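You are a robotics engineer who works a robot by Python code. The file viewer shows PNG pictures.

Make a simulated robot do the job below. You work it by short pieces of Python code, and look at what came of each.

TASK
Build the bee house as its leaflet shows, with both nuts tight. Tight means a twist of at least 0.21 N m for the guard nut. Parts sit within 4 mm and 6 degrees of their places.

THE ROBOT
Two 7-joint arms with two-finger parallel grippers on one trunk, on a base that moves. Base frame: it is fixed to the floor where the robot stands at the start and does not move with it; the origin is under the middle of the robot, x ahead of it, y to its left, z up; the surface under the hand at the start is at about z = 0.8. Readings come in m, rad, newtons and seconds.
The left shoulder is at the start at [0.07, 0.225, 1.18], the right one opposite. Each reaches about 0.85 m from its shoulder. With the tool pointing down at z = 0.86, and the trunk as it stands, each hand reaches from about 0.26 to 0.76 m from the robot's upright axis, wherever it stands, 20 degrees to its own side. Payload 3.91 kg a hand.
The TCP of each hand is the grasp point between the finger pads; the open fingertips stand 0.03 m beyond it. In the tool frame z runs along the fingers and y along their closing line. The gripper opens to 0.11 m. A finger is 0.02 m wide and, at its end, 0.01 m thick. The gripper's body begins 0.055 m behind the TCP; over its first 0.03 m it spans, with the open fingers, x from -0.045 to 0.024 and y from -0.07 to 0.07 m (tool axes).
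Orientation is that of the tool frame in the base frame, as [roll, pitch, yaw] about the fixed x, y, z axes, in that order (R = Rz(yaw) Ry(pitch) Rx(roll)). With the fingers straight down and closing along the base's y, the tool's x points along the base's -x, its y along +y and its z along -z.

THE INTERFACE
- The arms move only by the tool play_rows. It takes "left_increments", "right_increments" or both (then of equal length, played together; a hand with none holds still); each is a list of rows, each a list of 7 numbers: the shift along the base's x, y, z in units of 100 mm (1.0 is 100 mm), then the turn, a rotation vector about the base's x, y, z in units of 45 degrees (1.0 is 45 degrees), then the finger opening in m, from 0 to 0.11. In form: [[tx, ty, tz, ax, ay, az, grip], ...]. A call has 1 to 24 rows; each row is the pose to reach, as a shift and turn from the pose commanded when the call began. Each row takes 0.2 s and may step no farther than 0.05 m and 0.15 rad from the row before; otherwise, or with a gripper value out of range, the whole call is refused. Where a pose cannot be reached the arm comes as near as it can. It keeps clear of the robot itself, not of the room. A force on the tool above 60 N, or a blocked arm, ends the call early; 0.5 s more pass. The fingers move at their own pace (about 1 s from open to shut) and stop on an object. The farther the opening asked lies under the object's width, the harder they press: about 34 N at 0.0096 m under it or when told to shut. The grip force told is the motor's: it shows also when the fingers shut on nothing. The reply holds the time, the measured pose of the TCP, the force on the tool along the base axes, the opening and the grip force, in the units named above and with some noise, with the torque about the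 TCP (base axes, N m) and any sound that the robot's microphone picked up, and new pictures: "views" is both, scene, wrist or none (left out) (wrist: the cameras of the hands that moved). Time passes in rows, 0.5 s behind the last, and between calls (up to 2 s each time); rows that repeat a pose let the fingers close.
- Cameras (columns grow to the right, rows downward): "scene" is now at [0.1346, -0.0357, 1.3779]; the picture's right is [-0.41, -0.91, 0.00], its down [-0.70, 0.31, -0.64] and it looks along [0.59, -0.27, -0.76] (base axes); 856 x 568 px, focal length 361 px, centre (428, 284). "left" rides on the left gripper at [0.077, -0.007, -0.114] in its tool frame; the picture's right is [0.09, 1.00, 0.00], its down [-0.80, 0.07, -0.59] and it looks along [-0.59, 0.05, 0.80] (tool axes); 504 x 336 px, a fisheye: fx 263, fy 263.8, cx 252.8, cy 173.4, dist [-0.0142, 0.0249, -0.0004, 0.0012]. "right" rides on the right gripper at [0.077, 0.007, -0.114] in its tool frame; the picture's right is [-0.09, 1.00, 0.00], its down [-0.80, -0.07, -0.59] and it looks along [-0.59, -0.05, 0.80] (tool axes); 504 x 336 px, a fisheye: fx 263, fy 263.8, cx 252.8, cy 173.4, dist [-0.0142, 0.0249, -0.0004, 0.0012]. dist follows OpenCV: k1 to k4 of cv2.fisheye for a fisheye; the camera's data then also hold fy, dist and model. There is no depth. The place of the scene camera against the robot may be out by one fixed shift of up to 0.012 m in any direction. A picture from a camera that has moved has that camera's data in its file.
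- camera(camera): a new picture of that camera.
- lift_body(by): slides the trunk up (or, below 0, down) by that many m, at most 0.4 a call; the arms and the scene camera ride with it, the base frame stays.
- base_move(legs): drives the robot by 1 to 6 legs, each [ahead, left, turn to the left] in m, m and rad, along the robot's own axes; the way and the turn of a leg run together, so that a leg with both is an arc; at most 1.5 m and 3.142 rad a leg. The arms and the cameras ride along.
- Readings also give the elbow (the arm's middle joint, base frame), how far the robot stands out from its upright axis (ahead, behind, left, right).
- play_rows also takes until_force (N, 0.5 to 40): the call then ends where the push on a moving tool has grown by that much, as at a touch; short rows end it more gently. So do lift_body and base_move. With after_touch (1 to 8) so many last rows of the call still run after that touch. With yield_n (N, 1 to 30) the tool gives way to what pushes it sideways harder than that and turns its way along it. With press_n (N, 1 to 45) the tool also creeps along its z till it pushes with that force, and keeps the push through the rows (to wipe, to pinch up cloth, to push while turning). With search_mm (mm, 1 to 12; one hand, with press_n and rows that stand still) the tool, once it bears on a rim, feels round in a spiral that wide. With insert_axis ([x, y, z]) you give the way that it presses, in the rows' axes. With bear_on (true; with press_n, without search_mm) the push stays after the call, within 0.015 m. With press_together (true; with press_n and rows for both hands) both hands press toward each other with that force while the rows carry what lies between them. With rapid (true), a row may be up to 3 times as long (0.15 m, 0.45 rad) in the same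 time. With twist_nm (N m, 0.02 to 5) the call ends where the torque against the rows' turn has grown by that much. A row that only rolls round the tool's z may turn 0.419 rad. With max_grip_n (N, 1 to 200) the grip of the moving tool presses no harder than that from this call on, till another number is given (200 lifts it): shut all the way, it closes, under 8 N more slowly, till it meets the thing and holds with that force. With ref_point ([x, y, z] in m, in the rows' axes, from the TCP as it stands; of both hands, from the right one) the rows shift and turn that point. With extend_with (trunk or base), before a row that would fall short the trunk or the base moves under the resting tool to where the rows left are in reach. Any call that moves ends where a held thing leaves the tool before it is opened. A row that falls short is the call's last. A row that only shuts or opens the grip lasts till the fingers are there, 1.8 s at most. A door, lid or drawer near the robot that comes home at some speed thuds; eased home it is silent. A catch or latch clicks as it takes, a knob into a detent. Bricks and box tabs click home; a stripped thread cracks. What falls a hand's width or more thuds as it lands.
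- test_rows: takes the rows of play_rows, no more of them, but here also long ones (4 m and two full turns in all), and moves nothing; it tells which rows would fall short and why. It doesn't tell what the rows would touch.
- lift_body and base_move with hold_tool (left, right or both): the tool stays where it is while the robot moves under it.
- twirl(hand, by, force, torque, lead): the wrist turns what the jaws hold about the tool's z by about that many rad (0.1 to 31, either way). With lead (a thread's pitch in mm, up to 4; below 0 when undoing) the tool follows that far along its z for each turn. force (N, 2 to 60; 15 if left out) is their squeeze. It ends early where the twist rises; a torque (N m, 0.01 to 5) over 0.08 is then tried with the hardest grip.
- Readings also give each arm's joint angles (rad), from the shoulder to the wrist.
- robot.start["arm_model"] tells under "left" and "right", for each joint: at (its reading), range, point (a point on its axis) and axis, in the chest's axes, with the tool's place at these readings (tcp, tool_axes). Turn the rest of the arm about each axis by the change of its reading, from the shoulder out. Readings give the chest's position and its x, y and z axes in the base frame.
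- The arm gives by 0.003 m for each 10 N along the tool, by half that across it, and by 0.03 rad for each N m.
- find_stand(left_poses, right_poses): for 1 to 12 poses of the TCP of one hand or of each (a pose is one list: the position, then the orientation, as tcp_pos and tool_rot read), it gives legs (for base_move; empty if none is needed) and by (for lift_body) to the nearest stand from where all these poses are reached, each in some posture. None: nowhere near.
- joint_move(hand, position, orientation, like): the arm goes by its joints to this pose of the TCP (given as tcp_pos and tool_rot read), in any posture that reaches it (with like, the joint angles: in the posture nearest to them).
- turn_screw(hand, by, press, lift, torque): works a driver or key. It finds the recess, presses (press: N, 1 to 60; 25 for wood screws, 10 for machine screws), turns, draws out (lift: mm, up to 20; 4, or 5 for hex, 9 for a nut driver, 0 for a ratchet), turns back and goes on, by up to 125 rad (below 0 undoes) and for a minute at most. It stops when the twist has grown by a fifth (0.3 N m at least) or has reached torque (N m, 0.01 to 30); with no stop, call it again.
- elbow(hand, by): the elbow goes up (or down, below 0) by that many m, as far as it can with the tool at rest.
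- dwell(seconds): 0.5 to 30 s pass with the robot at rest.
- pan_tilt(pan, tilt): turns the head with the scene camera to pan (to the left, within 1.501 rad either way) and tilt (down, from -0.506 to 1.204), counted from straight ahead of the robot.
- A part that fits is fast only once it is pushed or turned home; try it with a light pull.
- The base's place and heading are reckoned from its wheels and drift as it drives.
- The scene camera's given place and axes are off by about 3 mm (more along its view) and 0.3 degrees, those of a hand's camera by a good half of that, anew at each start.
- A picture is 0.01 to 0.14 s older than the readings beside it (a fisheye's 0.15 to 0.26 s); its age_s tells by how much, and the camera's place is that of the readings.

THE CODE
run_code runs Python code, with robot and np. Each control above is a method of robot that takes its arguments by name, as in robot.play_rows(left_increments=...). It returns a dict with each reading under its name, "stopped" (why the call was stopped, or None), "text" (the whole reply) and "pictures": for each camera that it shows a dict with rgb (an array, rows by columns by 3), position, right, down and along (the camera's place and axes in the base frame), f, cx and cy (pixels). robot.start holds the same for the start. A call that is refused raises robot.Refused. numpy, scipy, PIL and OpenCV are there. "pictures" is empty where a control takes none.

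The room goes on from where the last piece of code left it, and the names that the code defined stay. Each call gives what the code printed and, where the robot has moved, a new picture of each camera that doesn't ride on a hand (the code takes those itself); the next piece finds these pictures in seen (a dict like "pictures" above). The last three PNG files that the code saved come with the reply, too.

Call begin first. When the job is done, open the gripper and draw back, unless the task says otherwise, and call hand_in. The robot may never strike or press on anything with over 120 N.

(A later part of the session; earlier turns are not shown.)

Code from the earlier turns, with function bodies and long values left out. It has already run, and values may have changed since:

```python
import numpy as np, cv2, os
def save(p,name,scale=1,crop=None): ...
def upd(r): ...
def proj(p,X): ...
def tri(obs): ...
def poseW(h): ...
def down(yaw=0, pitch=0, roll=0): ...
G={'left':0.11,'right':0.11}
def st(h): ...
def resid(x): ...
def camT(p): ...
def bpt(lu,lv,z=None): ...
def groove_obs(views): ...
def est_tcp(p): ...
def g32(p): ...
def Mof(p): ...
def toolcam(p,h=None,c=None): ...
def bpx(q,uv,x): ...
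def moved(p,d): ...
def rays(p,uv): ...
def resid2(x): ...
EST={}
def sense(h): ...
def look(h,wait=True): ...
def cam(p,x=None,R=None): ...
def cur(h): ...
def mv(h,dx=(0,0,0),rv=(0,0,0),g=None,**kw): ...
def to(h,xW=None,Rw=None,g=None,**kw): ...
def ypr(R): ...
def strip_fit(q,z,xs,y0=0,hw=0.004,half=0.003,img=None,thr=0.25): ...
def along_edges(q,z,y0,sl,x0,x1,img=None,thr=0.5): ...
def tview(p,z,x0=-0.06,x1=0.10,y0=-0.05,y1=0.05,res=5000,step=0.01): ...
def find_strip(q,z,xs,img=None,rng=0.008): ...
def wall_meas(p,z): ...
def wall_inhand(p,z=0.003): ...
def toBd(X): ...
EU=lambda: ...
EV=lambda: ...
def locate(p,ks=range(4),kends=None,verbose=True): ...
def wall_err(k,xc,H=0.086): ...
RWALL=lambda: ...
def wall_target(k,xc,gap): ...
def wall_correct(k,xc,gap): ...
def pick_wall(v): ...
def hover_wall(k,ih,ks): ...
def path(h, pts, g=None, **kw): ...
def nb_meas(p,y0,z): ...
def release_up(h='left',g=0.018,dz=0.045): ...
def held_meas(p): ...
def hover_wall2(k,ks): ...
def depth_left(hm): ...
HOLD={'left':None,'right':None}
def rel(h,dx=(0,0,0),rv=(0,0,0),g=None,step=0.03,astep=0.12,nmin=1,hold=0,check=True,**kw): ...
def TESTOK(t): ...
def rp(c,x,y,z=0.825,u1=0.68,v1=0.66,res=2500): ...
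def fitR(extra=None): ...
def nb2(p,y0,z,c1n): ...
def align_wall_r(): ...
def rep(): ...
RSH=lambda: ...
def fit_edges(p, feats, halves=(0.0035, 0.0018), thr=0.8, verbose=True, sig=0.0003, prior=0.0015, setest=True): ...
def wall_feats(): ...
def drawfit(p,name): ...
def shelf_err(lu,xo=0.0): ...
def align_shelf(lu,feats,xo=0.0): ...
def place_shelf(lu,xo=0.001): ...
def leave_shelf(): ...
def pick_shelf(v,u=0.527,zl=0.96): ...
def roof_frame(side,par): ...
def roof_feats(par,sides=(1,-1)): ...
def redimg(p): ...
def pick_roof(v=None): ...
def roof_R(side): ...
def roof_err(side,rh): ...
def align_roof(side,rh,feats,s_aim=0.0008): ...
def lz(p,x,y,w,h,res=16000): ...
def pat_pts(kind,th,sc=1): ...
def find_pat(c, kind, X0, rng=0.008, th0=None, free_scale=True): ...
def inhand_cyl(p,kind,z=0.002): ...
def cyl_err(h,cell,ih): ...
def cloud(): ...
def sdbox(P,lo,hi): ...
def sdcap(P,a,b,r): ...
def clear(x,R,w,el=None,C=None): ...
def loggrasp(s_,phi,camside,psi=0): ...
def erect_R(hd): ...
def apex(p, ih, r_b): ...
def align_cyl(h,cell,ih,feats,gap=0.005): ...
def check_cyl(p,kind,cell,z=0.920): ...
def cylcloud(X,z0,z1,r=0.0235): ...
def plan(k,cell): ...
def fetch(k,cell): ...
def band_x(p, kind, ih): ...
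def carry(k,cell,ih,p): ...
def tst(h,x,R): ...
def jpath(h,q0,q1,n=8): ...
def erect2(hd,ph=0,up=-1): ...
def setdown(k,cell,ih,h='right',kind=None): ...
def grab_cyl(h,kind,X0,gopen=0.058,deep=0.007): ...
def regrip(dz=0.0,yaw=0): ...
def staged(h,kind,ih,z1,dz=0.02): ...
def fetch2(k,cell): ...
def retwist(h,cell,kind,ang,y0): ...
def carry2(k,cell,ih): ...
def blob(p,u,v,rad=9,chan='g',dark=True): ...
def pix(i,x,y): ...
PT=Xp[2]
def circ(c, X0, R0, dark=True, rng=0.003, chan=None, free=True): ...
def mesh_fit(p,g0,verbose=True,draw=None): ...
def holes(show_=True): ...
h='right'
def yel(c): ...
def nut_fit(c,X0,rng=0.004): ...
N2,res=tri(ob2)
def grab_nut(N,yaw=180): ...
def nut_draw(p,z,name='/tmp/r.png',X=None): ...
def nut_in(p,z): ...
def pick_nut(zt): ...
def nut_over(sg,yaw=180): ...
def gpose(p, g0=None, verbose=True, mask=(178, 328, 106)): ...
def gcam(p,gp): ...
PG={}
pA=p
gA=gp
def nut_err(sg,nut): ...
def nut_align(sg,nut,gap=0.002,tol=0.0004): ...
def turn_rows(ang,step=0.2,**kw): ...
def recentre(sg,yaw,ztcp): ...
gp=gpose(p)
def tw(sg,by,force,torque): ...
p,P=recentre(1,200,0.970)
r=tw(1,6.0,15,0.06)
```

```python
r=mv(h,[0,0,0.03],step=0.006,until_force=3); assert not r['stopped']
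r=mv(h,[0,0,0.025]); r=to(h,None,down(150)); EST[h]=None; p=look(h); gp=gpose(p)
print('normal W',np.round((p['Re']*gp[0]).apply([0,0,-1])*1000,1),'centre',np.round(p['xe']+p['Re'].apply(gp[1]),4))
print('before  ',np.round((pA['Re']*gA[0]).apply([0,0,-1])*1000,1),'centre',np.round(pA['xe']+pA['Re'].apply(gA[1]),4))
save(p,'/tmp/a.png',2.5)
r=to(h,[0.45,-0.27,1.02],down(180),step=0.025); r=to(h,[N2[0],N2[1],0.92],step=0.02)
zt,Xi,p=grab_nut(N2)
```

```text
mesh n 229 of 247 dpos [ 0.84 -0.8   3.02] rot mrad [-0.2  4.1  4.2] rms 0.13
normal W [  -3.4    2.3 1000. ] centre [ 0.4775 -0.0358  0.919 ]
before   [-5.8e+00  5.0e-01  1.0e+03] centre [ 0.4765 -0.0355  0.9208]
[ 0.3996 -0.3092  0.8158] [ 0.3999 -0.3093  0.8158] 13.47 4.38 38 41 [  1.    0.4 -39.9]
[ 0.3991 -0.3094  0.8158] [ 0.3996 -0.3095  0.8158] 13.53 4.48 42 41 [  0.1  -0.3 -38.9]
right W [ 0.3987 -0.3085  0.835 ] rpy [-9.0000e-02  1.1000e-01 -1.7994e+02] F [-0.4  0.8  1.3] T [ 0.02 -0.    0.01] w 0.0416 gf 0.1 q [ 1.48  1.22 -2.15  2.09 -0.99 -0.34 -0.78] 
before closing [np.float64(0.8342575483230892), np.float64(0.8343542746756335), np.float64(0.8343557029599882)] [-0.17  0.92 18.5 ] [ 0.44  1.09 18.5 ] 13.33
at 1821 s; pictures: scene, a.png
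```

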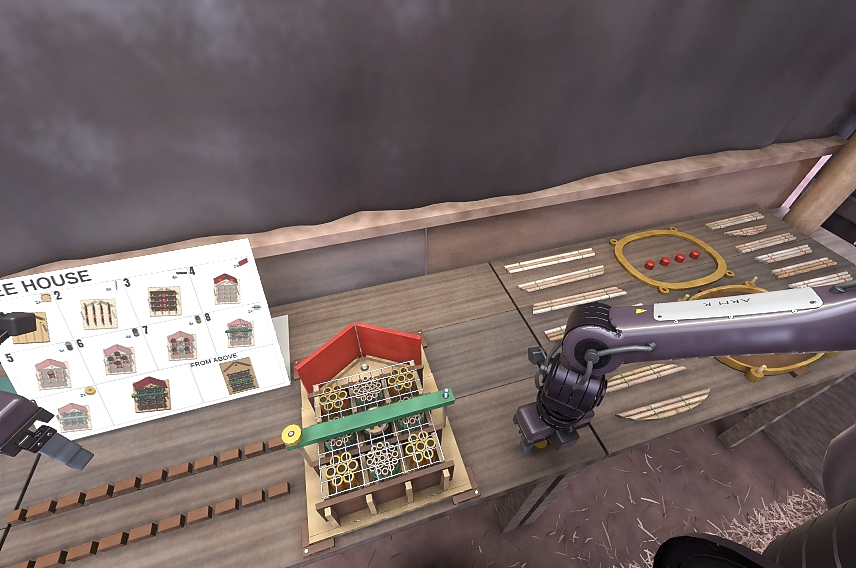

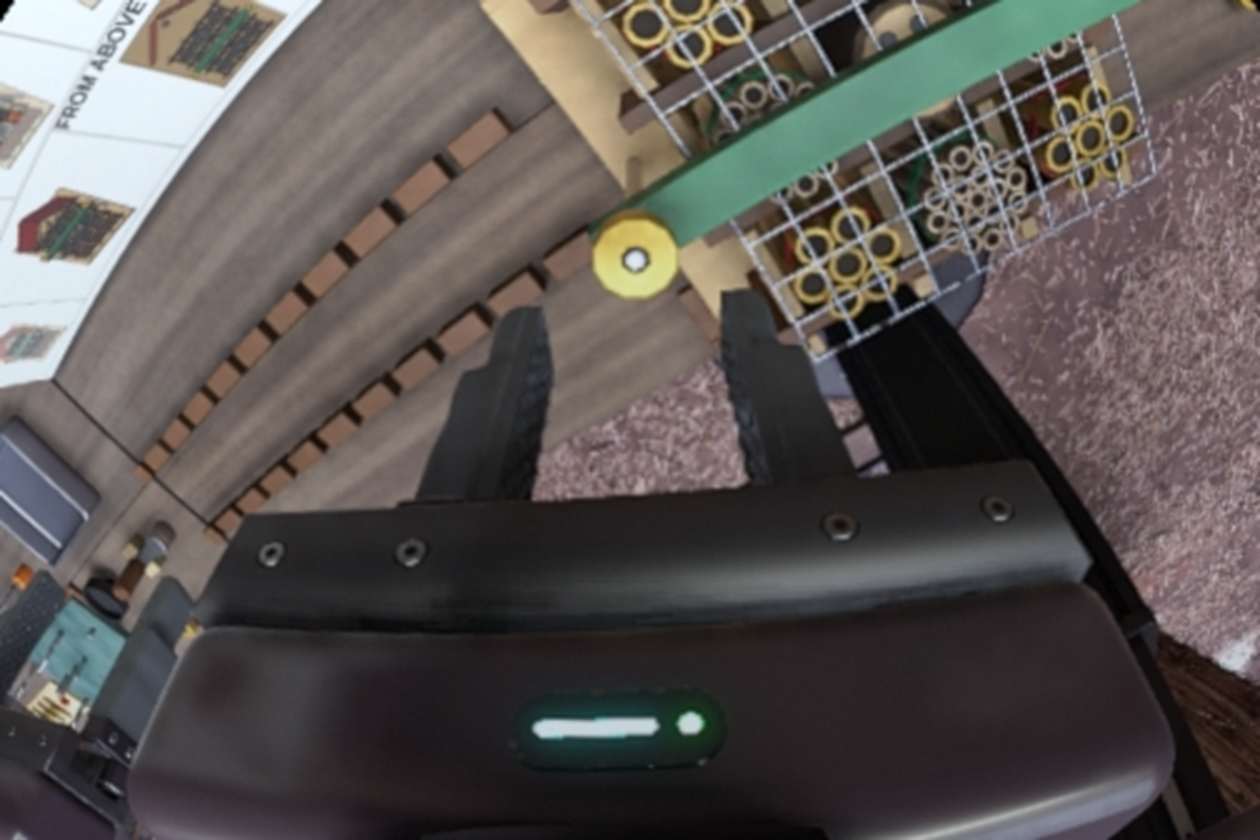

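```python
n0,n1,p=pick_nut(zt); assert np.linalg.norm(n1-n0)<0.0006; NUT=n1.copy()
XP,p=nut_over(-1)
obs=[]
for yaw in [180,225,135]:
    r=to(h,None,down(yaw)); EST[h]=None; p=look(h); gp=gpose(p); q=gcam(p,gp)
    Xq,rq,sq=circ(q,np.array([0.1185,0,-0.0313]),0.0031,dark=False,rng=0.003); print(np.round(Xq*1000,2),round(rq*1000,2),round(sq)); obs.append((q,*proj(q,Xq)[0]))
X_,res=tri(obs); print(X_*1000,res); PG[-1]=X_
```

```text
right W [ 0.3989 -0.3081  0.835 ] rpy [9.0000e-02 3.4000e-01 1.7994e+02] F [-0.3 -0.7  1. ] T [ 0.    0.   -0.06] w 0.0264 gf 34.3 q [ 1.48  1.22 -2.14  2.1  -0.98 -0.35 -0.78] 
[-0.57 -0.63 18.5 ]
[-0.51 -0.6  18.5 ] 0.0264
[-0.43 -0.52 18.5 ] 0.0264
[-0.56 -0.51 18.5 ] 0.0264
[-0.51 -0.62 18.5 ]
right W [ 0.4769 -0.1544  1.0321] rpy [ 3.0000e-02 -6.0000e-02  1.7994e+02] F [-1.1 -0.2  0.2] T [-0.    0.01  0.01] w 0.0264 gf 34.0 q [ 2.02  0.67 -2.01  2.13 -1.26  0.22 -0.16] 
[-0.65 -0.67 18.5 ]
fit n 75 inliers u/v 29 28 d [-0.4  -0.04  1.34 -0.08  0.12 -0.18] rms 0.21
post [ 0.4759 -0.1544  0.9506] 0.003137756647957229 49.65717584800148 [ 1.000e-01 -1.183e+02  9.506e+02] hand [ 0.4765 -0.1546  1.0324]
mesh n 289 of 367 dpos [-0.25 -0.11  3.79] rot mrad [2.2 1.1 4.2] rms 0.16
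[118.59  -0.73 -31.3 ] 3.19 52
mesh n 204 of 244 dpos [-0.66 -0.42  3.76] rot mrad [ 4.6 -0.9  2.9] rms 0.15
[118.74  -0.54 -31.3 ] 3.18 45
mesh n 125 of 168 dpos [-0.51 -0.65  5.89] rot mrad [ 6.1 -0.5  3.8] rms 0.16
[ 1.1829e+02 -9.0000e-02 -3.1300e+01] 3.18 47
[118.56459984  -0.60425154 -31.80453122] [array([-0. ,  0.4]), array([-0.1,  0. ]), array([-0.3, -0.4])]
at 1852 s; pictures: scene, a.png
```

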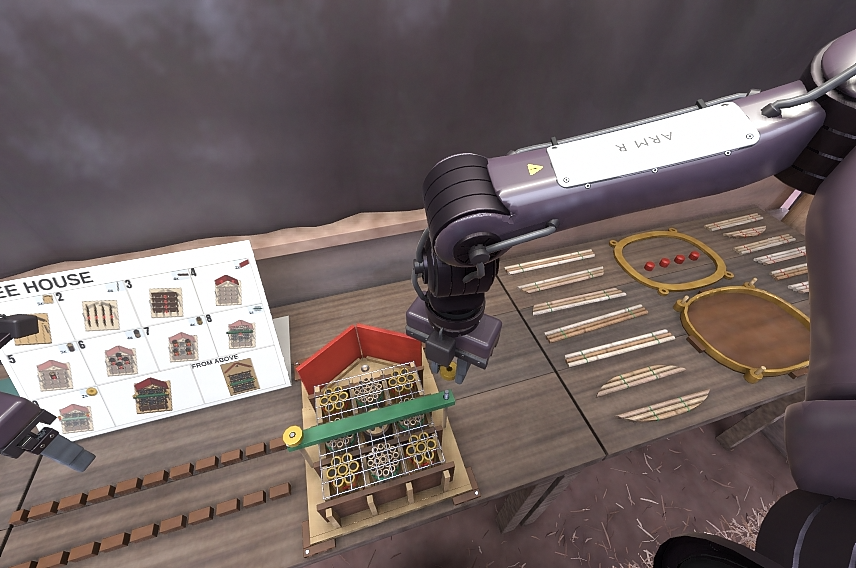

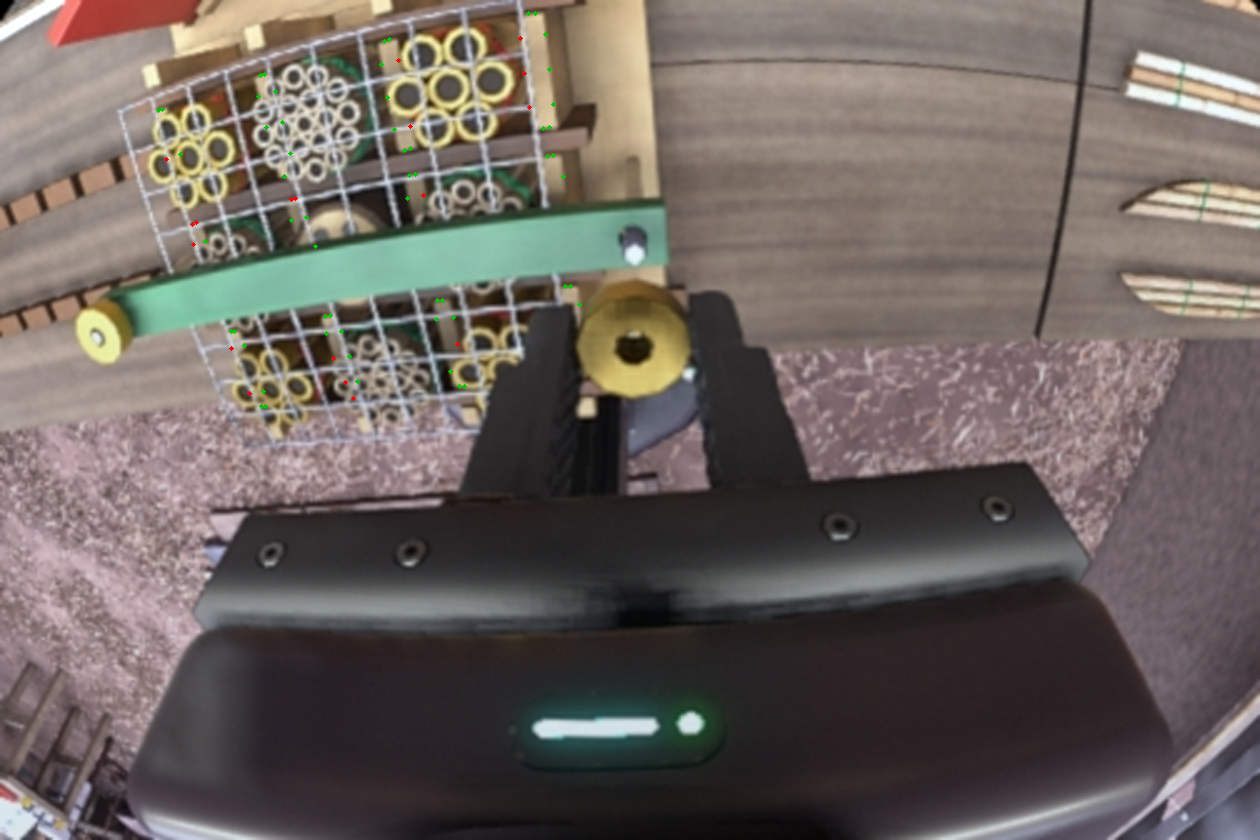

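```python
r=to(h,None,down(235)); e,p=nut_align(-1,NUT); st(h)
assert np.linalg.norm(e[:2])<0.0008
d=p['Re'].apply([e[0]*0.5,e[1]*0.5,0]); r=mv(h,[d[0],d[1],-0.014],step=0.0007,until_force=3); st(h)
e,p=nut_err(-1,NUT); print(np.round(nut_in(p,zt)*1000,2)); save(p,'/tmp/r.png',2.5)
```

```text
post-nut (tool) mm [ 1.25 -1.04 49.44] guard normal [4.8 1.3] z 1.0313
post-nut (tool) mm [1.000e-02 1.800e-01 1.486e+01] guard normal [ 4.2 -4.4] z 0.9964
post-nut (tool) mm [-0.45 -0.13  1.38] guard normal [ 4.4 -5.6] z 0.9833
post-nut (tool) mm [ 0.44 -0.16  0.91] guard normal [ 3.9 -5.2] z 0.9831
post-nut (tool) mm [ 0.25 -0.09  1.15] guard normal [ 4.9 -4.4] z 0.983
right W [ 0.4757 -0.1536  0.9833] rpy [-3.0000e-02 -1.7000e-01 -1.2534e+02] F [ 0.1 -0.9  0.5] T [-0.02  0.03  0.  ] w 0.0264 gf 34.0 q [ 2.03  0.59 -2.2   2.1  -1.08  0.15 -1.09] 
right W [ 0.4748 -0.1524  0.9823] rpy [-3.0000e-02 -1.7000e-01 -1.2534e+02] F [ 0.  -0.1 -1.3] T [0.01 0.03 0.01] w 0.0264 gf 34.1 q [ 2.02  0.58 -2.2   2.1  -1.07  0.14 -1.09] STOP: stopped in row 7 (right hand): the force on the tool changed by as much as was asked; the commanded pose now lies on the row's line, as far along as the tool got
post-nut (tool) mm [-0.69  0.83 -1.33] guard normal [ 4.5 -4.1] z 0.9795
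[-0.47 -0.5  18.5 ]
at 1865 s; pictures: scene, r.png
```

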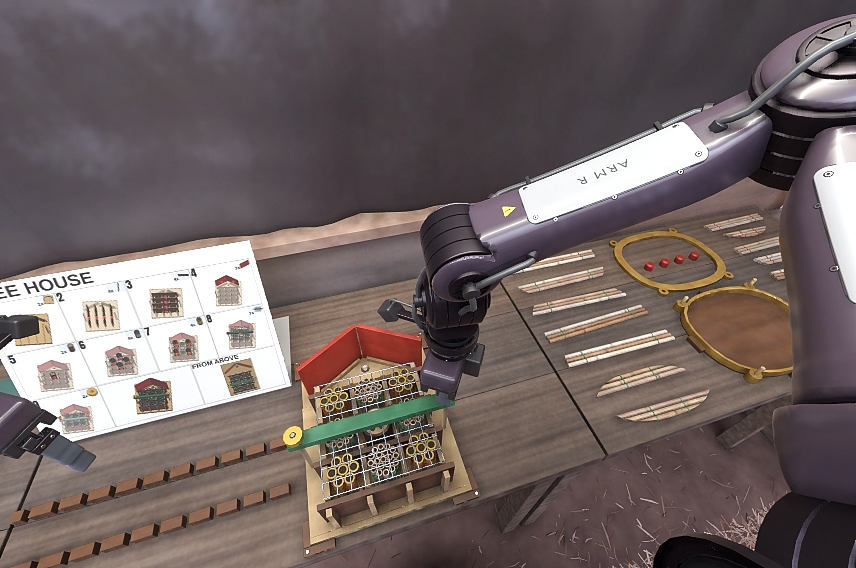

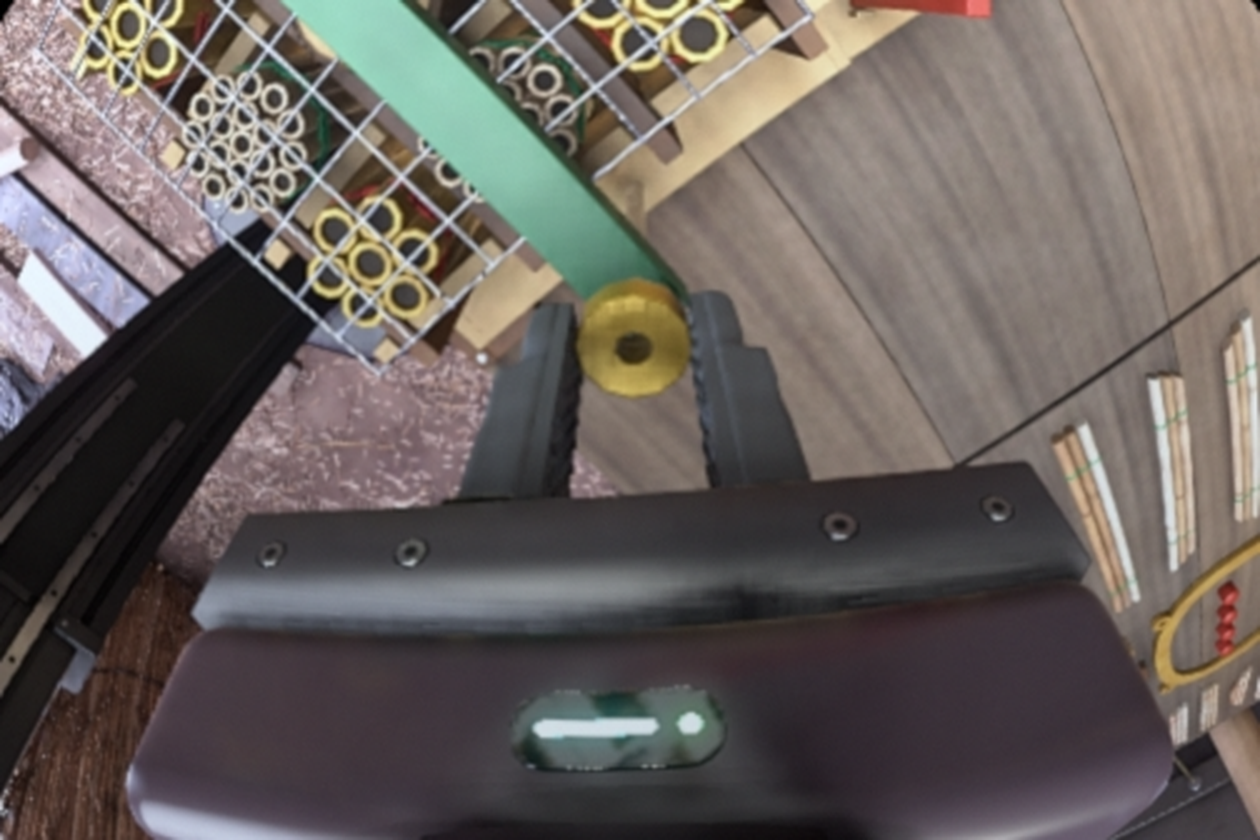

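```python
d=p['Re'].apply([e[0]*0.75,e[1]*0.75,0]); d[2]=0; mv(h,d,hold=1); e,p=nut_err(-1,NUT); st(h)
r=path(h,[(0,0,0,0)]*10,press_n=4); st(h); e,p=nut_err(-1,NUT)
assert e[2]<-0.004
r=turn_rows(1.5,0.12,press_n=4,twist_nm=0.12); st(h); e,p=nut_err(-1,NUT)
if not r['stopped']:
    r=turn_rows(1.3,0.12,press_n=4,twist_nm=0.12); st(h); e,p=nut_err(-1,NUT)
print(np.round(nut_in(p,zt)*1000,2)); save(p,'/tmp/r.png',6,crop=(180,70,330,190))
```

```text
post-nut (tool) mm [-0.41  0.13 -1.55] guard normal [ 3.6 -4.2] z 0.98
right W [ 0.4761 -0.1547  0.9817] rpy [-3.0000e-02 -1.7000e-01 -1.2534e+02] F [0.4 0.5 0.2] T [-0.    0.01  0.01] w 0.0264 gf 34.5 q [ 2.02  0.58 -2.2   2.1  -1.07  0.14 -1.09] 
right W [ 0.4757 -0.1545  0.9692] rpy [-3.0000e-02 -2.9000e-01 -1.2534e+02] F [-1.2 -2.2 -1.2] T [-0.07  0.05  0.  ] w 0.0264 gf 33.9 q [ 1.99  0.58 -2.22  2.09 -1.06  0.12 -1.1 ] 
post-nut (tool) mm [  1.1    0.22 -13.51] guard normal [ 6.3 -3.1] z 0.9684
right W [ 0.4759 -0.1535  0.9686] rpy [2.1000e-01 6.0000e-02 1.4895e+02] F [-2.9 -1.3  3.9] T [ 0.05 -0.02  0.04] w 0.0263 gf 33.7 q [ 1.83  0.65 -2.03  2.07 -1.22  0.04  0.35] 
post-nut (tool) mm [  0.86  -0.03 -13.51] guard normal [ 1.3 -4.5] z 0.968
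right W [ 0.4763 -0.1542  0.9686] rpy [ 0.09  0.   74.52] F [-0.3  0.   3.3] T [-0.    0.04  0.03] w 0.0263 gf 34.5 q [ 1.7   0.7  -1.87  2.05 -1.33 -0.01  1.61] 
post-nut (tool) mm [  1.91  -0.35 -14.95] guard normal [ 0.3 -0.4] z 0.9682
[-0.63 -0.58 18.5 ]
at 1875 s; pictures: scene, r.png
```

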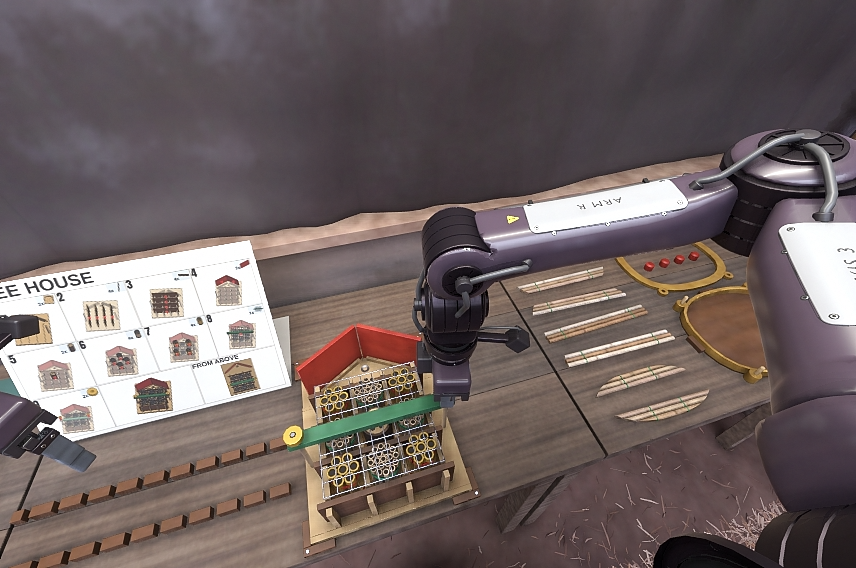

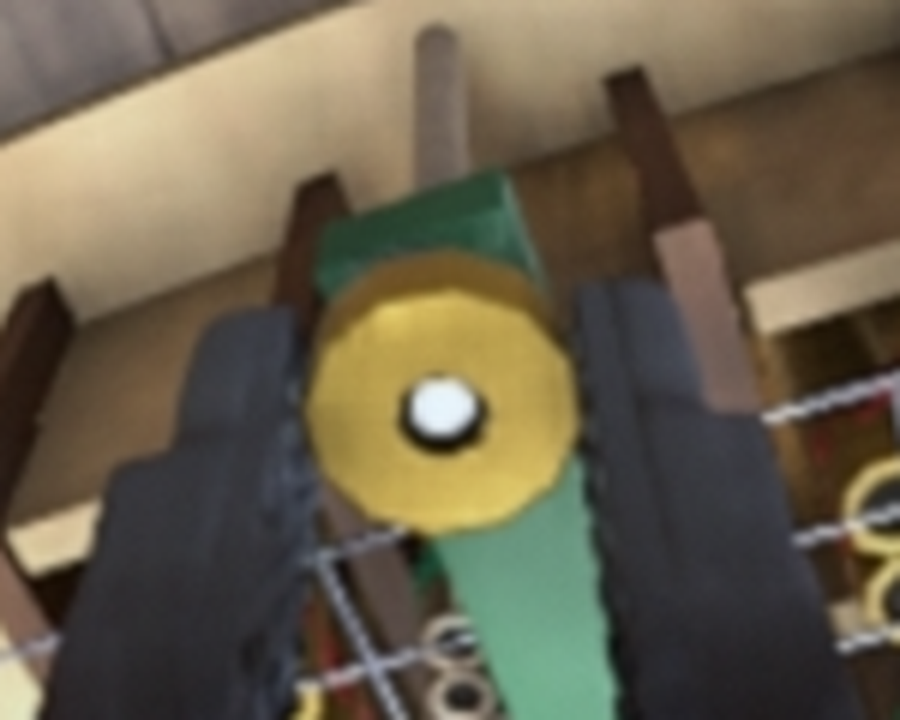

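```python
r=mv(h,[0,0,0.003],step=0.0005,until_force=6); st(h)
HOLD[h]=None; r=mv(h,g=0.037,hold=4); EST[h]=None
p,P=recentre(-1,200,0.970)
r=tw(-1,12.0,15,0.06)
```

```text
right W [ 0.4763 -0.1542  0.9686] rpy [ 0.09  0.   74.52] F [ 0.4  1.1 -1.1] T [0.04 0.   0.  ] w 0.0263 gf 33.6 q [ 1.67  0.69 -1.88  2.04 -1.32 -0.04  1.6 ] STOP: stopped in row 2 (right hand): the force on the tool changed by as much as was asked; the commanded pose now lies on the row's line, as far along as the tool got
post in tool [-0.63 -0.07 19.99] z 0.9699
post in tool [ 0.25 -0.55 20.39] z 0.97
head pan, tilt: [-0.3, 0.799]
fingers rolled: 12.008
strokes: 5
stopped: None
right W [ 0.4748 -0.1551  0.9687] rpy [-0.15  0.   52.35] F [0.3 0.1 0.2] T [-0.02 -0.01  0.01] w 0.0425 gf 0.1 q [ 1.5   0.72 -1.66  2.03 -1.47 -0.12  1.96] 
post [-0.37 -0.87 17.79] nut [ 0.38 -0.41 17.79] nut top over post top ~ -1.3
at 1925 s; pictures: scene, r.png
```

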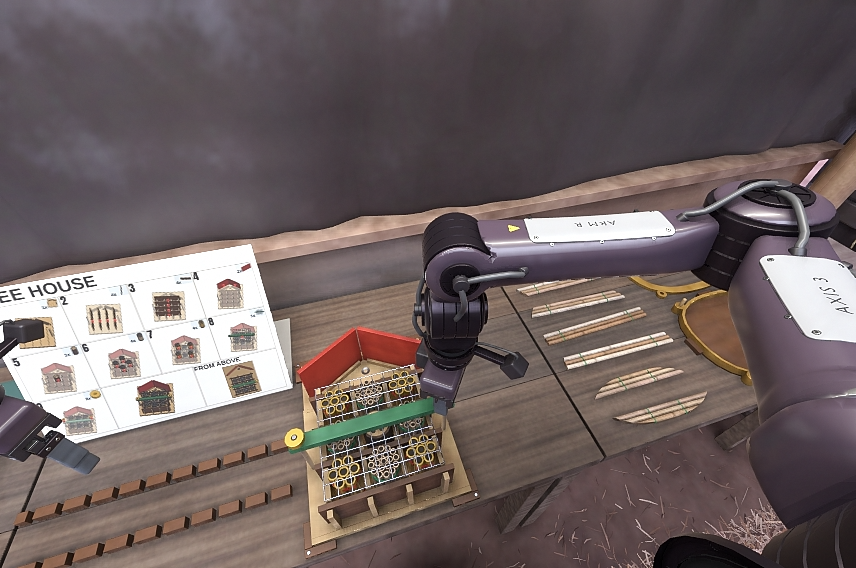

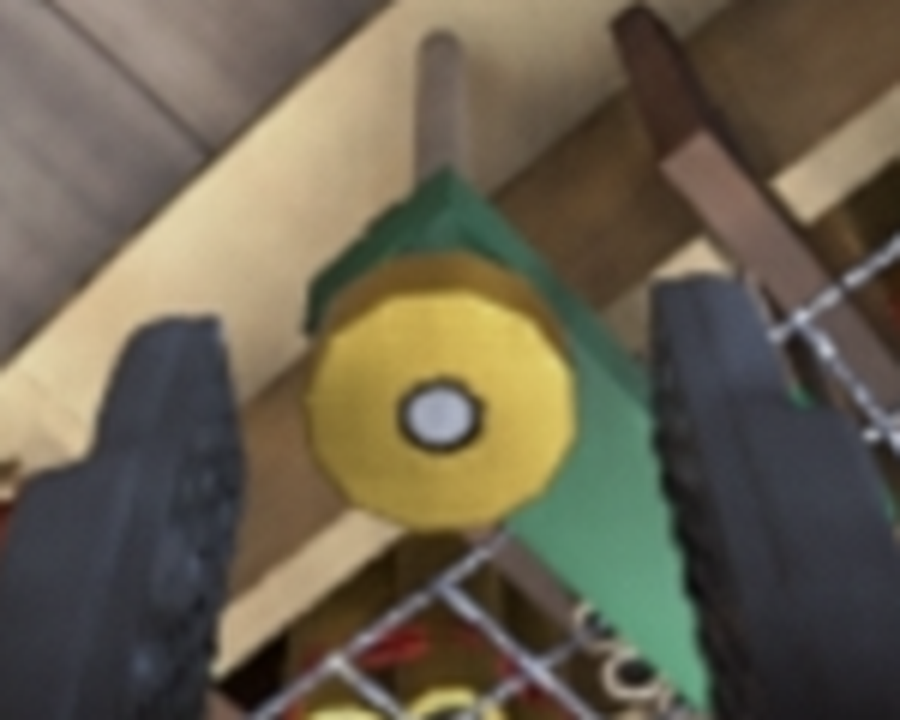

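```python
p,P=recentre(-1,200,0.9695)
r=tw(-1,12.0,15,0.06)
```

```text
post in tool [-0.27 -1.5  18.98] z 0.9691
post in tool [ 0.63 -0.59 19.36] z 0.9689
post in tool [-0.06  0.66 18.99] z 0.9687
post in tool [ 0.6  -0.5  19.32] z 0.9686
head pan, tilt: [-0.3, 0.799]
fingers rolled: 11.449
strokes: 6
stopped: the twist at the wrist rose to the torque asked for
stopped: the twist at the wrist rose to the torque asked for
right W [ 0.475  -0.1546  0.9676] rpy [9.0000e-02 3.4000e-01 1.2746e+02] F [-0.5  0.9  0.2] T [-0.01  0.01 -0.03] w 0.0412 gf 0.1 q [ 1.5   0.71 -1.68  2.02 -1.45 -0.12  0.65] STOP: the twist at the wrist rose to the torque asked for
post [ 0.55 -0.72 16.72] nut [ 1.35  0.   16.72] nut top over post top ~ -1.4
at 1982 s; pictures: scene, r.png
```

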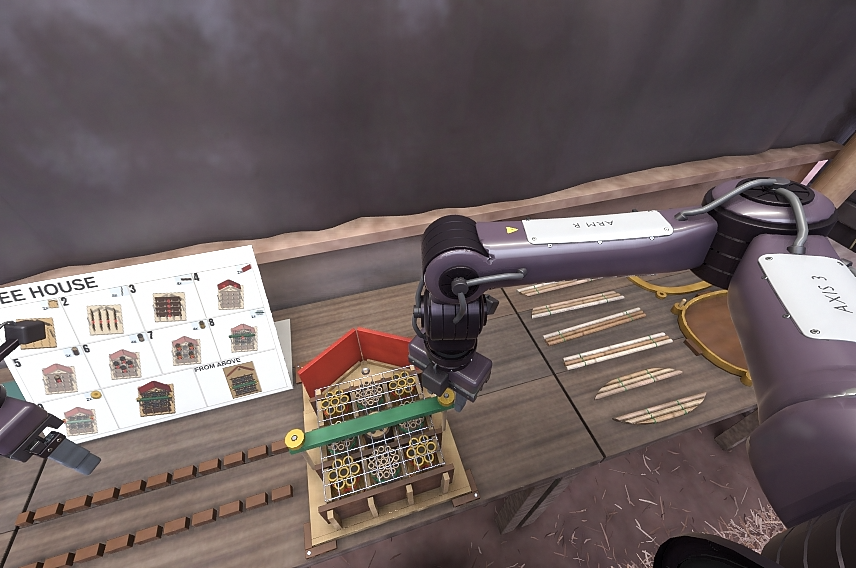

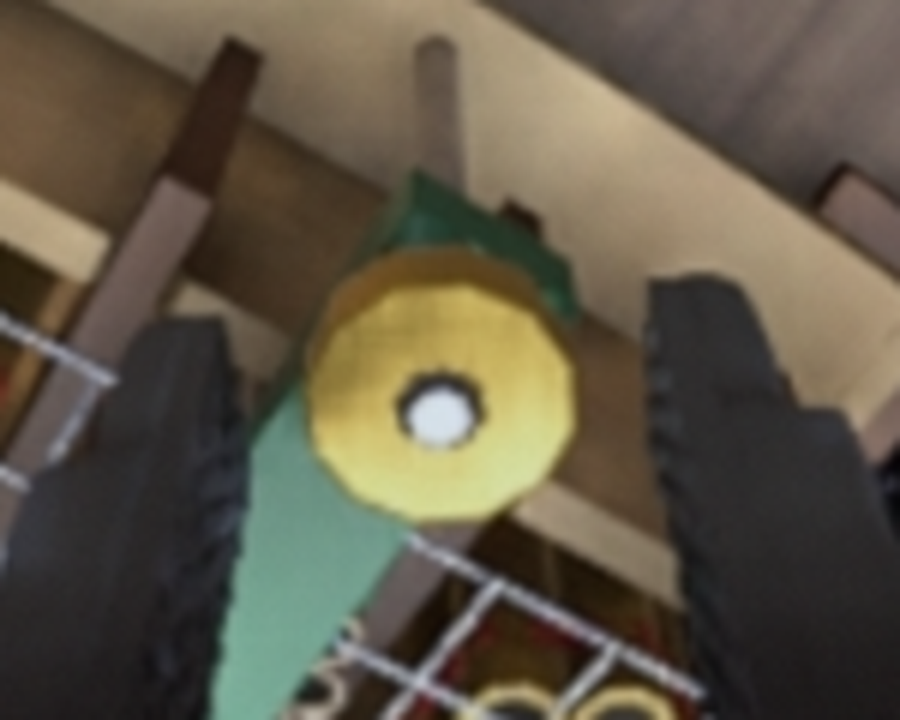

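```python
def goto_nut(sg,yaw=200,z=0.9685):
    x=cur(h)[0]
    if x[2]<1.0: r=mv(h,[0,0,1.005-x[2]],step=0.006,until_force=3); assert not r['stopped']
    P=bpt(0,sg*0.118,PT); r=to(h,[P[0],P[1],1.005],down(yaw),g=0.04,step=0.02)
    recentre(sg,yaw,0.99)
    x=cur(h)[0]; r=to(h,[x[0],x[1],z],step=0.004,until_force=3); assert not r['stopped']
    return recentre(sg,yaw,z)
r=mv(h,[0,0,0.04],step=0.006,until_force=3); assert not r['stopped']
r=upd(robot.lift_body(by=0.035)); EST['left']=EST['right']=None; print(r['chest position'])
p,P=goto_nut(1); st(h)
r=tw(1,12.0,15,0.06)
```

```text
[0.1416, -0.2405, 1.3241]
post in tool [ 0.52 -0.51 38.19] z 0.9891
post in tool [ 0.58  0.4  19.24] z 0.969
post in tool [ 0.14 -0.83 19.18] z 0.9689
right W [0.4763 0.0806 0.9699] rpy [ 3.8000e-01  1.1000e-01 -1.5983e+02] F [-0.1  0.2  0.4] T [ 0.01  0.01 -0.04] w 0.0399 gf 0.1 q [ 1.74 -0.16 -2.04  1.51 -1.09  0.19 -0.24] 
head pan, tilt: [-0.3, 0.799]
fingers rolled: 3.037
strokes: 4
stopped: the twist at the wrist rose to the torque asked for
stopped: the twist at the wrist rose to the torque asked for
right W [0.4777 0.0824 0.9701] rpy [  0.55   0.34 179.48] F [ 0.8 -0.7  0.3] T [-0.02  0.04 -0.05] w 0.0427 gf 0.1 q [ 1.61 -0.12 -1.9   1.47 -1.25  0.06  0.03] STOP: the twist at the wrist rose to the torque asked for
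post [ 0.41  0.48 20.45] nut [ 1.36  0.03 20.45] nut top over post top ~ -1.65
at 2020 s; pictures: scene, r.png
```

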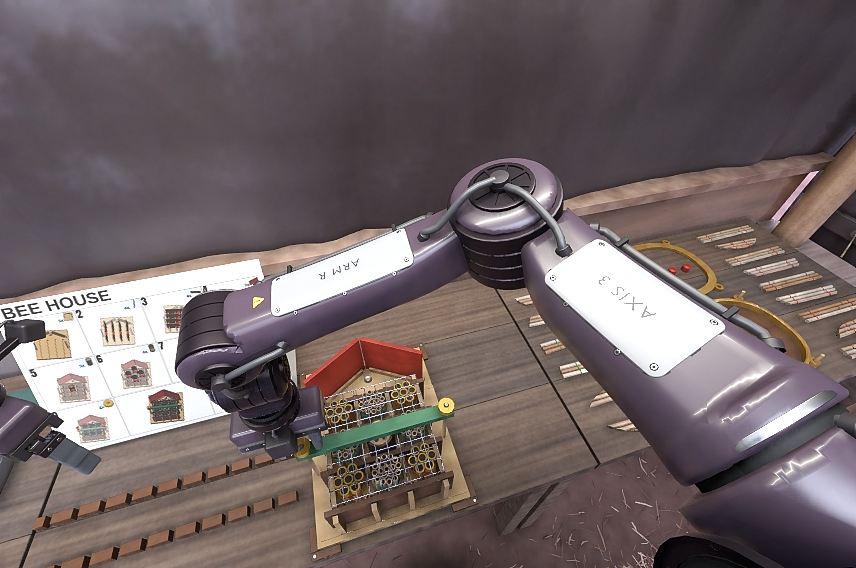

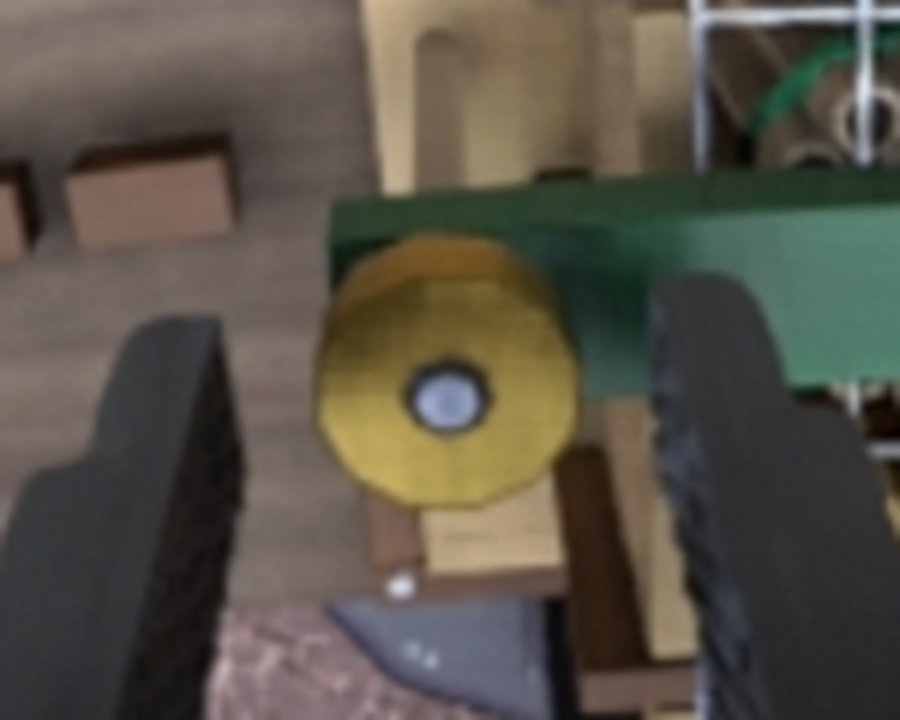

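```python
def tq(n=5):
    T=[];F=[]
    for i in range(n):
        r=upd(robot.dwell(seconds=0.5)); T.append(r[h+'_ft_torque']); F.append(r[h+'_mean force'])
        if 'sound' in r['text'] or 'crack' in r['text']: print(r['text'][-200:])
    return np.mean(T,0),np.mean(F,0)
def tighten(target=0.27,step=0.04,nmax=25):
    T0,F0=tq(6); r=mv(h,g=0.0,hold=7); T,F=tq(5); print('free',np.round(T0,3),'gripped',np.round(T,3),np.round(F,1),r[h+'_grip_width']); tot=0
    for i in range(nmax):
        r=path(h,[(0,0,0,-step/2),(0,0,0,-step)],twist_nm=0.2); tot+=step; t1=r[h+'_ft_torque'][2]; T,F=tq(4)
        x=[l for l in r['text'].split('\n') if not any(l.startswith(k) for k in ['t:','left_','right_','trunk','robot x','stands','chest','head'])]
        print(round(tot,3),'yaw',round(ypr(poseW(h)[1])[2],1),'Tz',round(T[2]-T0[2],3),'(first',t1,') Txy',np.round(T[:2],2),'F',np.round(F,1),r[h+'_grip_width'],x)
        if T[2]-T0[2]>=target: break
    return T[2]-T0[2],T0
p,P=recentre(1,200,0.968)
t_,T0=tighten(0.2,0.04,14)
```

```text
post in tool [-0.37  1.16 18.62] z 0.9679
post in tool [-0.15 -0.63 18.86] z 0.9683
free [-0.002 -0.008  0.   ] gripped [ 0.016 -0.058 -0.018] [ 1.6  1.5 -0. ] 0.0269
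0.04 yaw -162.3 Tz 0.038 (first 0.05 ) Txy [ 0.01 -0.05] F [ 1.9  1.4 -0.1] 0.0269 ["right joints allow a turn about the tool's z of: [3.316, -2.618]"]
0.08 yaw -164.4 Tz 0.03 (first 0.08 ) Txy [ 0.02 -0.04] F [1.6 1.4 0. ] 0.0269 ["right joints allow a turn about the tool's z of: [3.316, -2.618]"]
0.12 yaw -167.0 Tz 0.035 (first 0.08 ) Txy [ 0.03 -0.04] F [2.  1.1 0.2] 0.0269 ["right joints allow a turn about the tool's z of: [3.316, -2.618]"]
0.16 yaw -169.3 Tz 0.05 (first 0.06 ) Txy [ 0.02 -0.06] F [ 2.4  1.6 -0.1] 0.0269 ["right joints allow a turn about the tool's z of: [3.316, -2.618]"]
0.2 yaw -171.5 Tz 0.032 (first 0.06 ) Txy [ 0.04 -0.06] F [ 2.2  1.7 -0.2] 0.0269 ["right joints allow a turn about the tool's z of: [3.142, -2.793]"]
0.24 yaw -173.7 Tz 0.04 (first 0.05 ) Txy [ 0.03 -0.05] F [1.9 1.7 0.1] 0.0269 ["right joints allow a turn about the tool's z of: [3.142, -2.793]"]
0.28 yaw -176.1 Tz 0.02 (first 0.03 ) Txy [-0.   -0.02] F [2.  1.7 0. ] 0.0269 ["right joints allow a turn about the tool's z of: [3.142, -2.793]"]
0.32 yaw -178.3 Tz 0.03 (first 0.07 ) Txy [ 0.05 -0.04] F [ 1.8  1.4 -0. ] 0.0269 ["right joints allow a turn about the tool's z of: [3.142, -2.793]"]
0.36 yaw 179.3 Tz -0.022 (first 0.1 ) Txy [ 0.02 -0.04] F [-0.2  2.8  2.4] 0.0269 ["right joints allow a turn about the tool's z of: [2.967, -2.967]"]
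0.4 yaw 177.0 Tz 0.02 (first 0.09 ) Txy [ 0.05 -0.02] F [1.6 1.8 0.1] 0.0269 ["right joints allow a turn about the tool's z of: [2.967, -2.793]"]
0.44 yaw 174.9 Tz 0.062 (first 0.04 ) Txy [ 0.02 -0.06] F [2.  1.3 0. ] 0.0269 ["right joints allow a turn about the tool's z of: [2.967, -2.793]"]
0.48 yaw 172.4 Tz 0.06 (first 0.09 ) Txy [ 0.01 -0.05] F [ 2.3  1.5 -0.1] 0.0269 ["right joints allow a turn about the tool's z of: [2.967, -2.793]"]
0.52 yaw 170.2 Tz 0.048 (first 0.09 ) Txy [ 0.03 -0.06] F [2.5 1.7 0. ] 0.0269 ["right joints allow a turn about the tool's z of: [2.793, -2.793]"]
0.56 yaw 168.0 Tz 0.023 (first 0.08 ) Txy [ 0.04 -0.02] F [ 2.1  1.1 -0.1] 0.0269 ["right joints allow a turn about the tool's z of: [2.793, -2.793]"]
at 2068 s; pictures: scene
```

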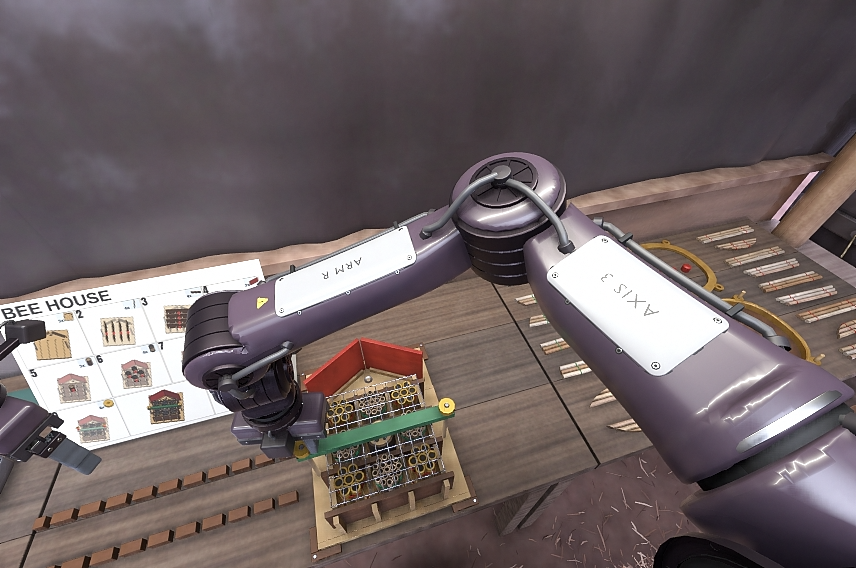

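```python
for i in range(2):
    r=turn_rows(1.0,0.05,twist_nm=0.12); t1=r[h+'_ft_torque']; T,F=tq(4); print(r['stopped'],'yaw',round(ypr(poseW(h)[1])[2],1),t1,np.round(T,3),np.round(F,1),r[h+'_grip_width'])
    if r['stopped']: break
p=look(h); save(p,'/tmp/r.png',6,crop=(180,70,330,190)); st(h)
```

```text
None yaw 110.3 [-0.02, 0.01, 0.0] [ 0.02  -0.04  -0.022] [1.8 1.5 0. ] 0.0269
stopped in row 4 (right hand): the torque grew by the amount asked; the commanded pose is now the measured one yaw 100.5 [0.01, -0.04, -0.11] [ 0.025 -0.035 -0.045] [1.9 1.5 0.1] 0.0269
right W [0.4765 0.0809 0.9674] rpy [-9.0000e-02  6.0000e-02  1.0047e+02] F [ 2.4  1.9 -0.9] T [ 0.04 -0.01 -0.04] w 0.0269 gf 33.7 q [ 1.6  -0.1  -1.89  1.48 -1.25  0.05  1.4 ]
at 2079 s; pictures: scene, r.png
```

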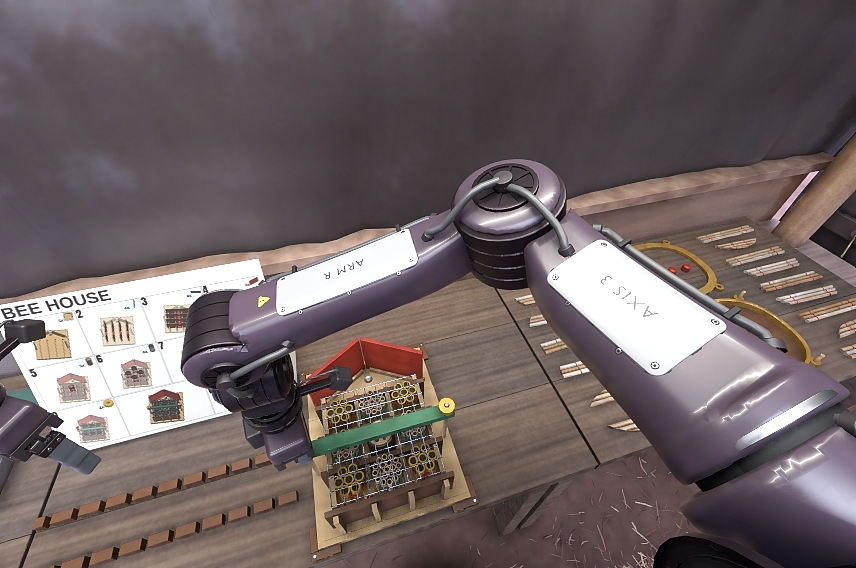

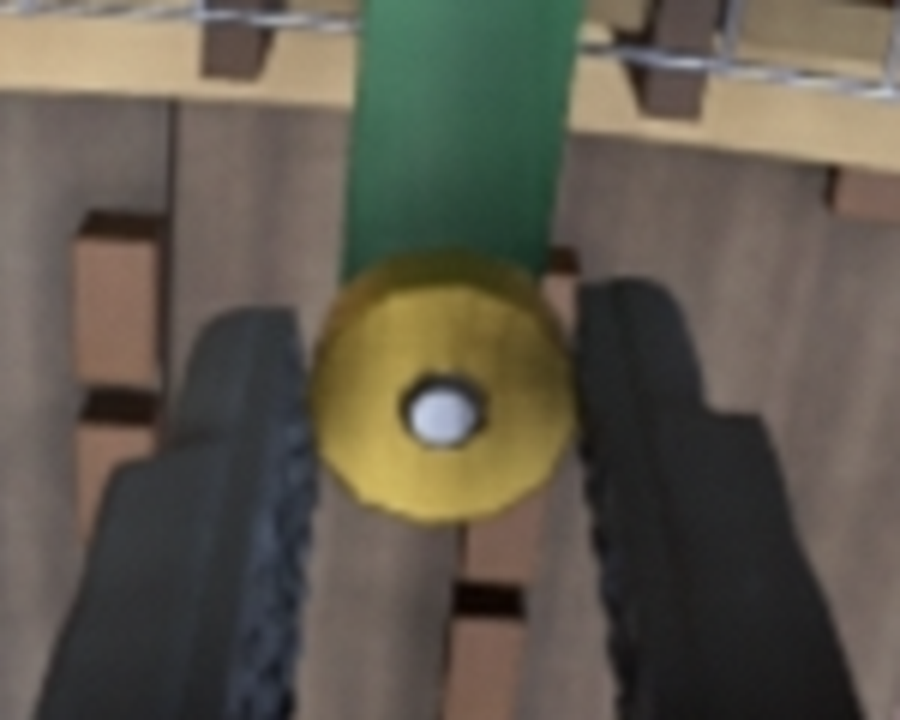

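```python
r=mv(h,g=0.038,hold=4); EST[h]=None
p,P=recentre(1,210,0.9675); st(h)
r=tw(1,8.0,15,0.26)
```

```text
post in tool [ 0.33 -0.82 16.84] z 0.9668
right W [0.4777 0.0786 0.9666] rpy [-3.8000e-01 -1.1000e-01 -1.4986e+02] F [ 0.5 -0.3  0.4] T [ 0.01  0.03 -0.02] w 0.038 gf 0.1 q [ 1.82 -0.2  -2.14  1.53 -0.96  0.26 -0.35] 
head pan, tilt: [-0.3, 0.799]
fingers rolled: 7.994
strokes: 6
stopped: None
right W [0.4784 0.0808 0.9674] rpy [  0.32  -0.11 108.15] F [-0.1 -0.6  0.5] T [-0.02  0.02 -0.01] w 0.0405 gf 0.0 q [ 1.39 -0.06 -1.66  1.4  -1.46 -0.17  1.15] 
post [-0.63 -0.93 18.28] nut [ 0.39 -0.29 18.28] nut top over post top ~ -1.77
at 2125 s; pictures: scene, r.png
```

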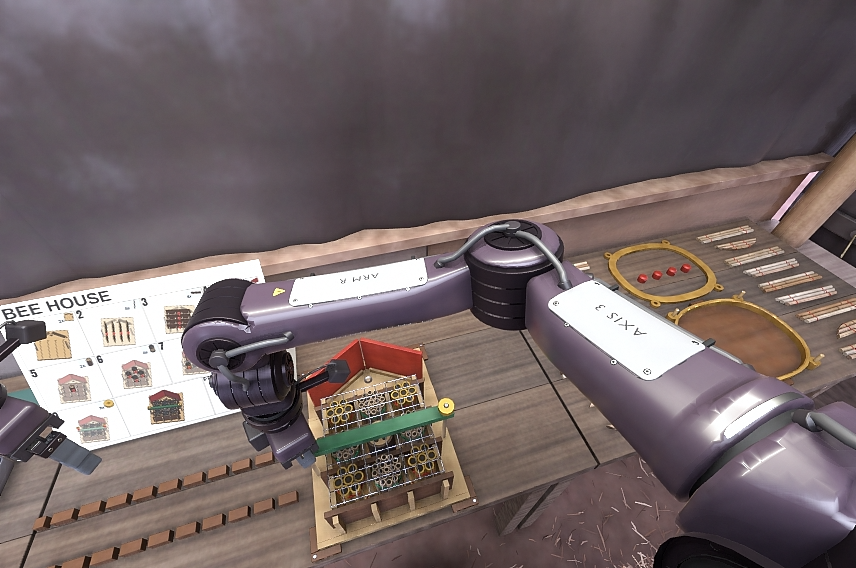

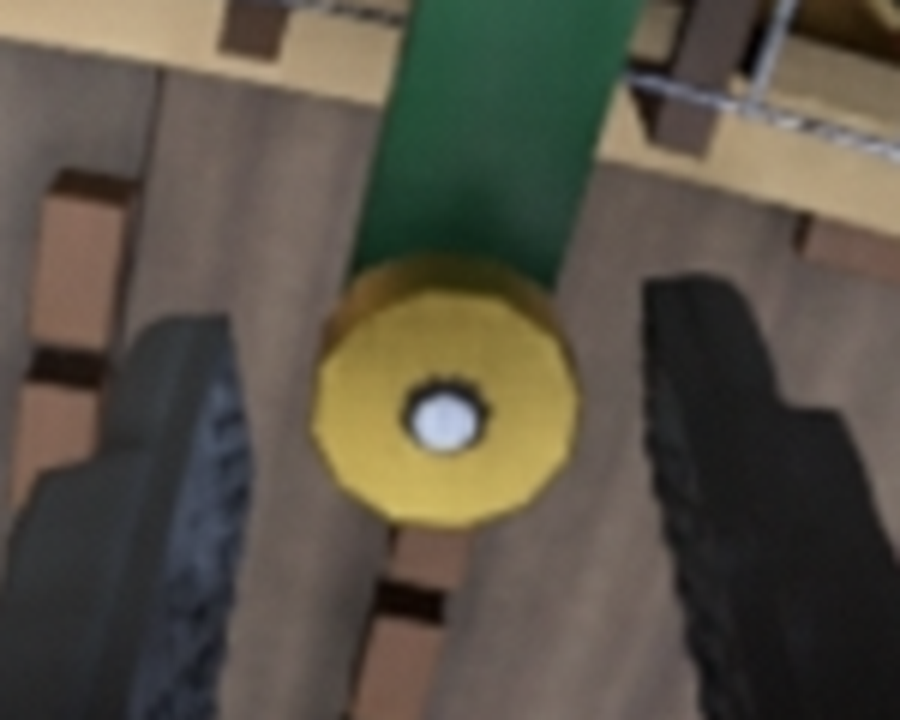

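```python
p,P=recentre(1,210,0.967); st(h)
r=tw(1,6.0,15,0.26)
```

```text
post in tool [ 0.42 -0.57 18.15] z 0.9668
right W [0.4781 0.0807 0.9671] rpy [-3.2000e-01 -6.0000e-02 -1.4998e+02] F [-0.4  0.9  0.2] T [ 0.03 -0.01  0.01] w 0.0405 gf 0.1 q [ 1.72 -0.14 -2.02  1.51 -1.1   0.18 -0.43] 
head pan, tilt: [-0.3, 0.799]
fingers rolled: 6.004
strokes: 4
stopped: None
right W [0.4767 0.0808 0.9678] rpy [ 0.55  0.06 43.29] F [ 0.4  0.  -0.6] T [ 0.02 -0.02  0.  ] w 0.0401 gf 0.0 q [ 1.39 -0.06 -1.66  1.41 -1.46 -0.16  2.28] 
post [-1.98 -0.43 19.15] nut [ 0.11  0.41 19.15] nut top over post top ~ -3.62
at 2158 s; pictures: scene, r.png
```

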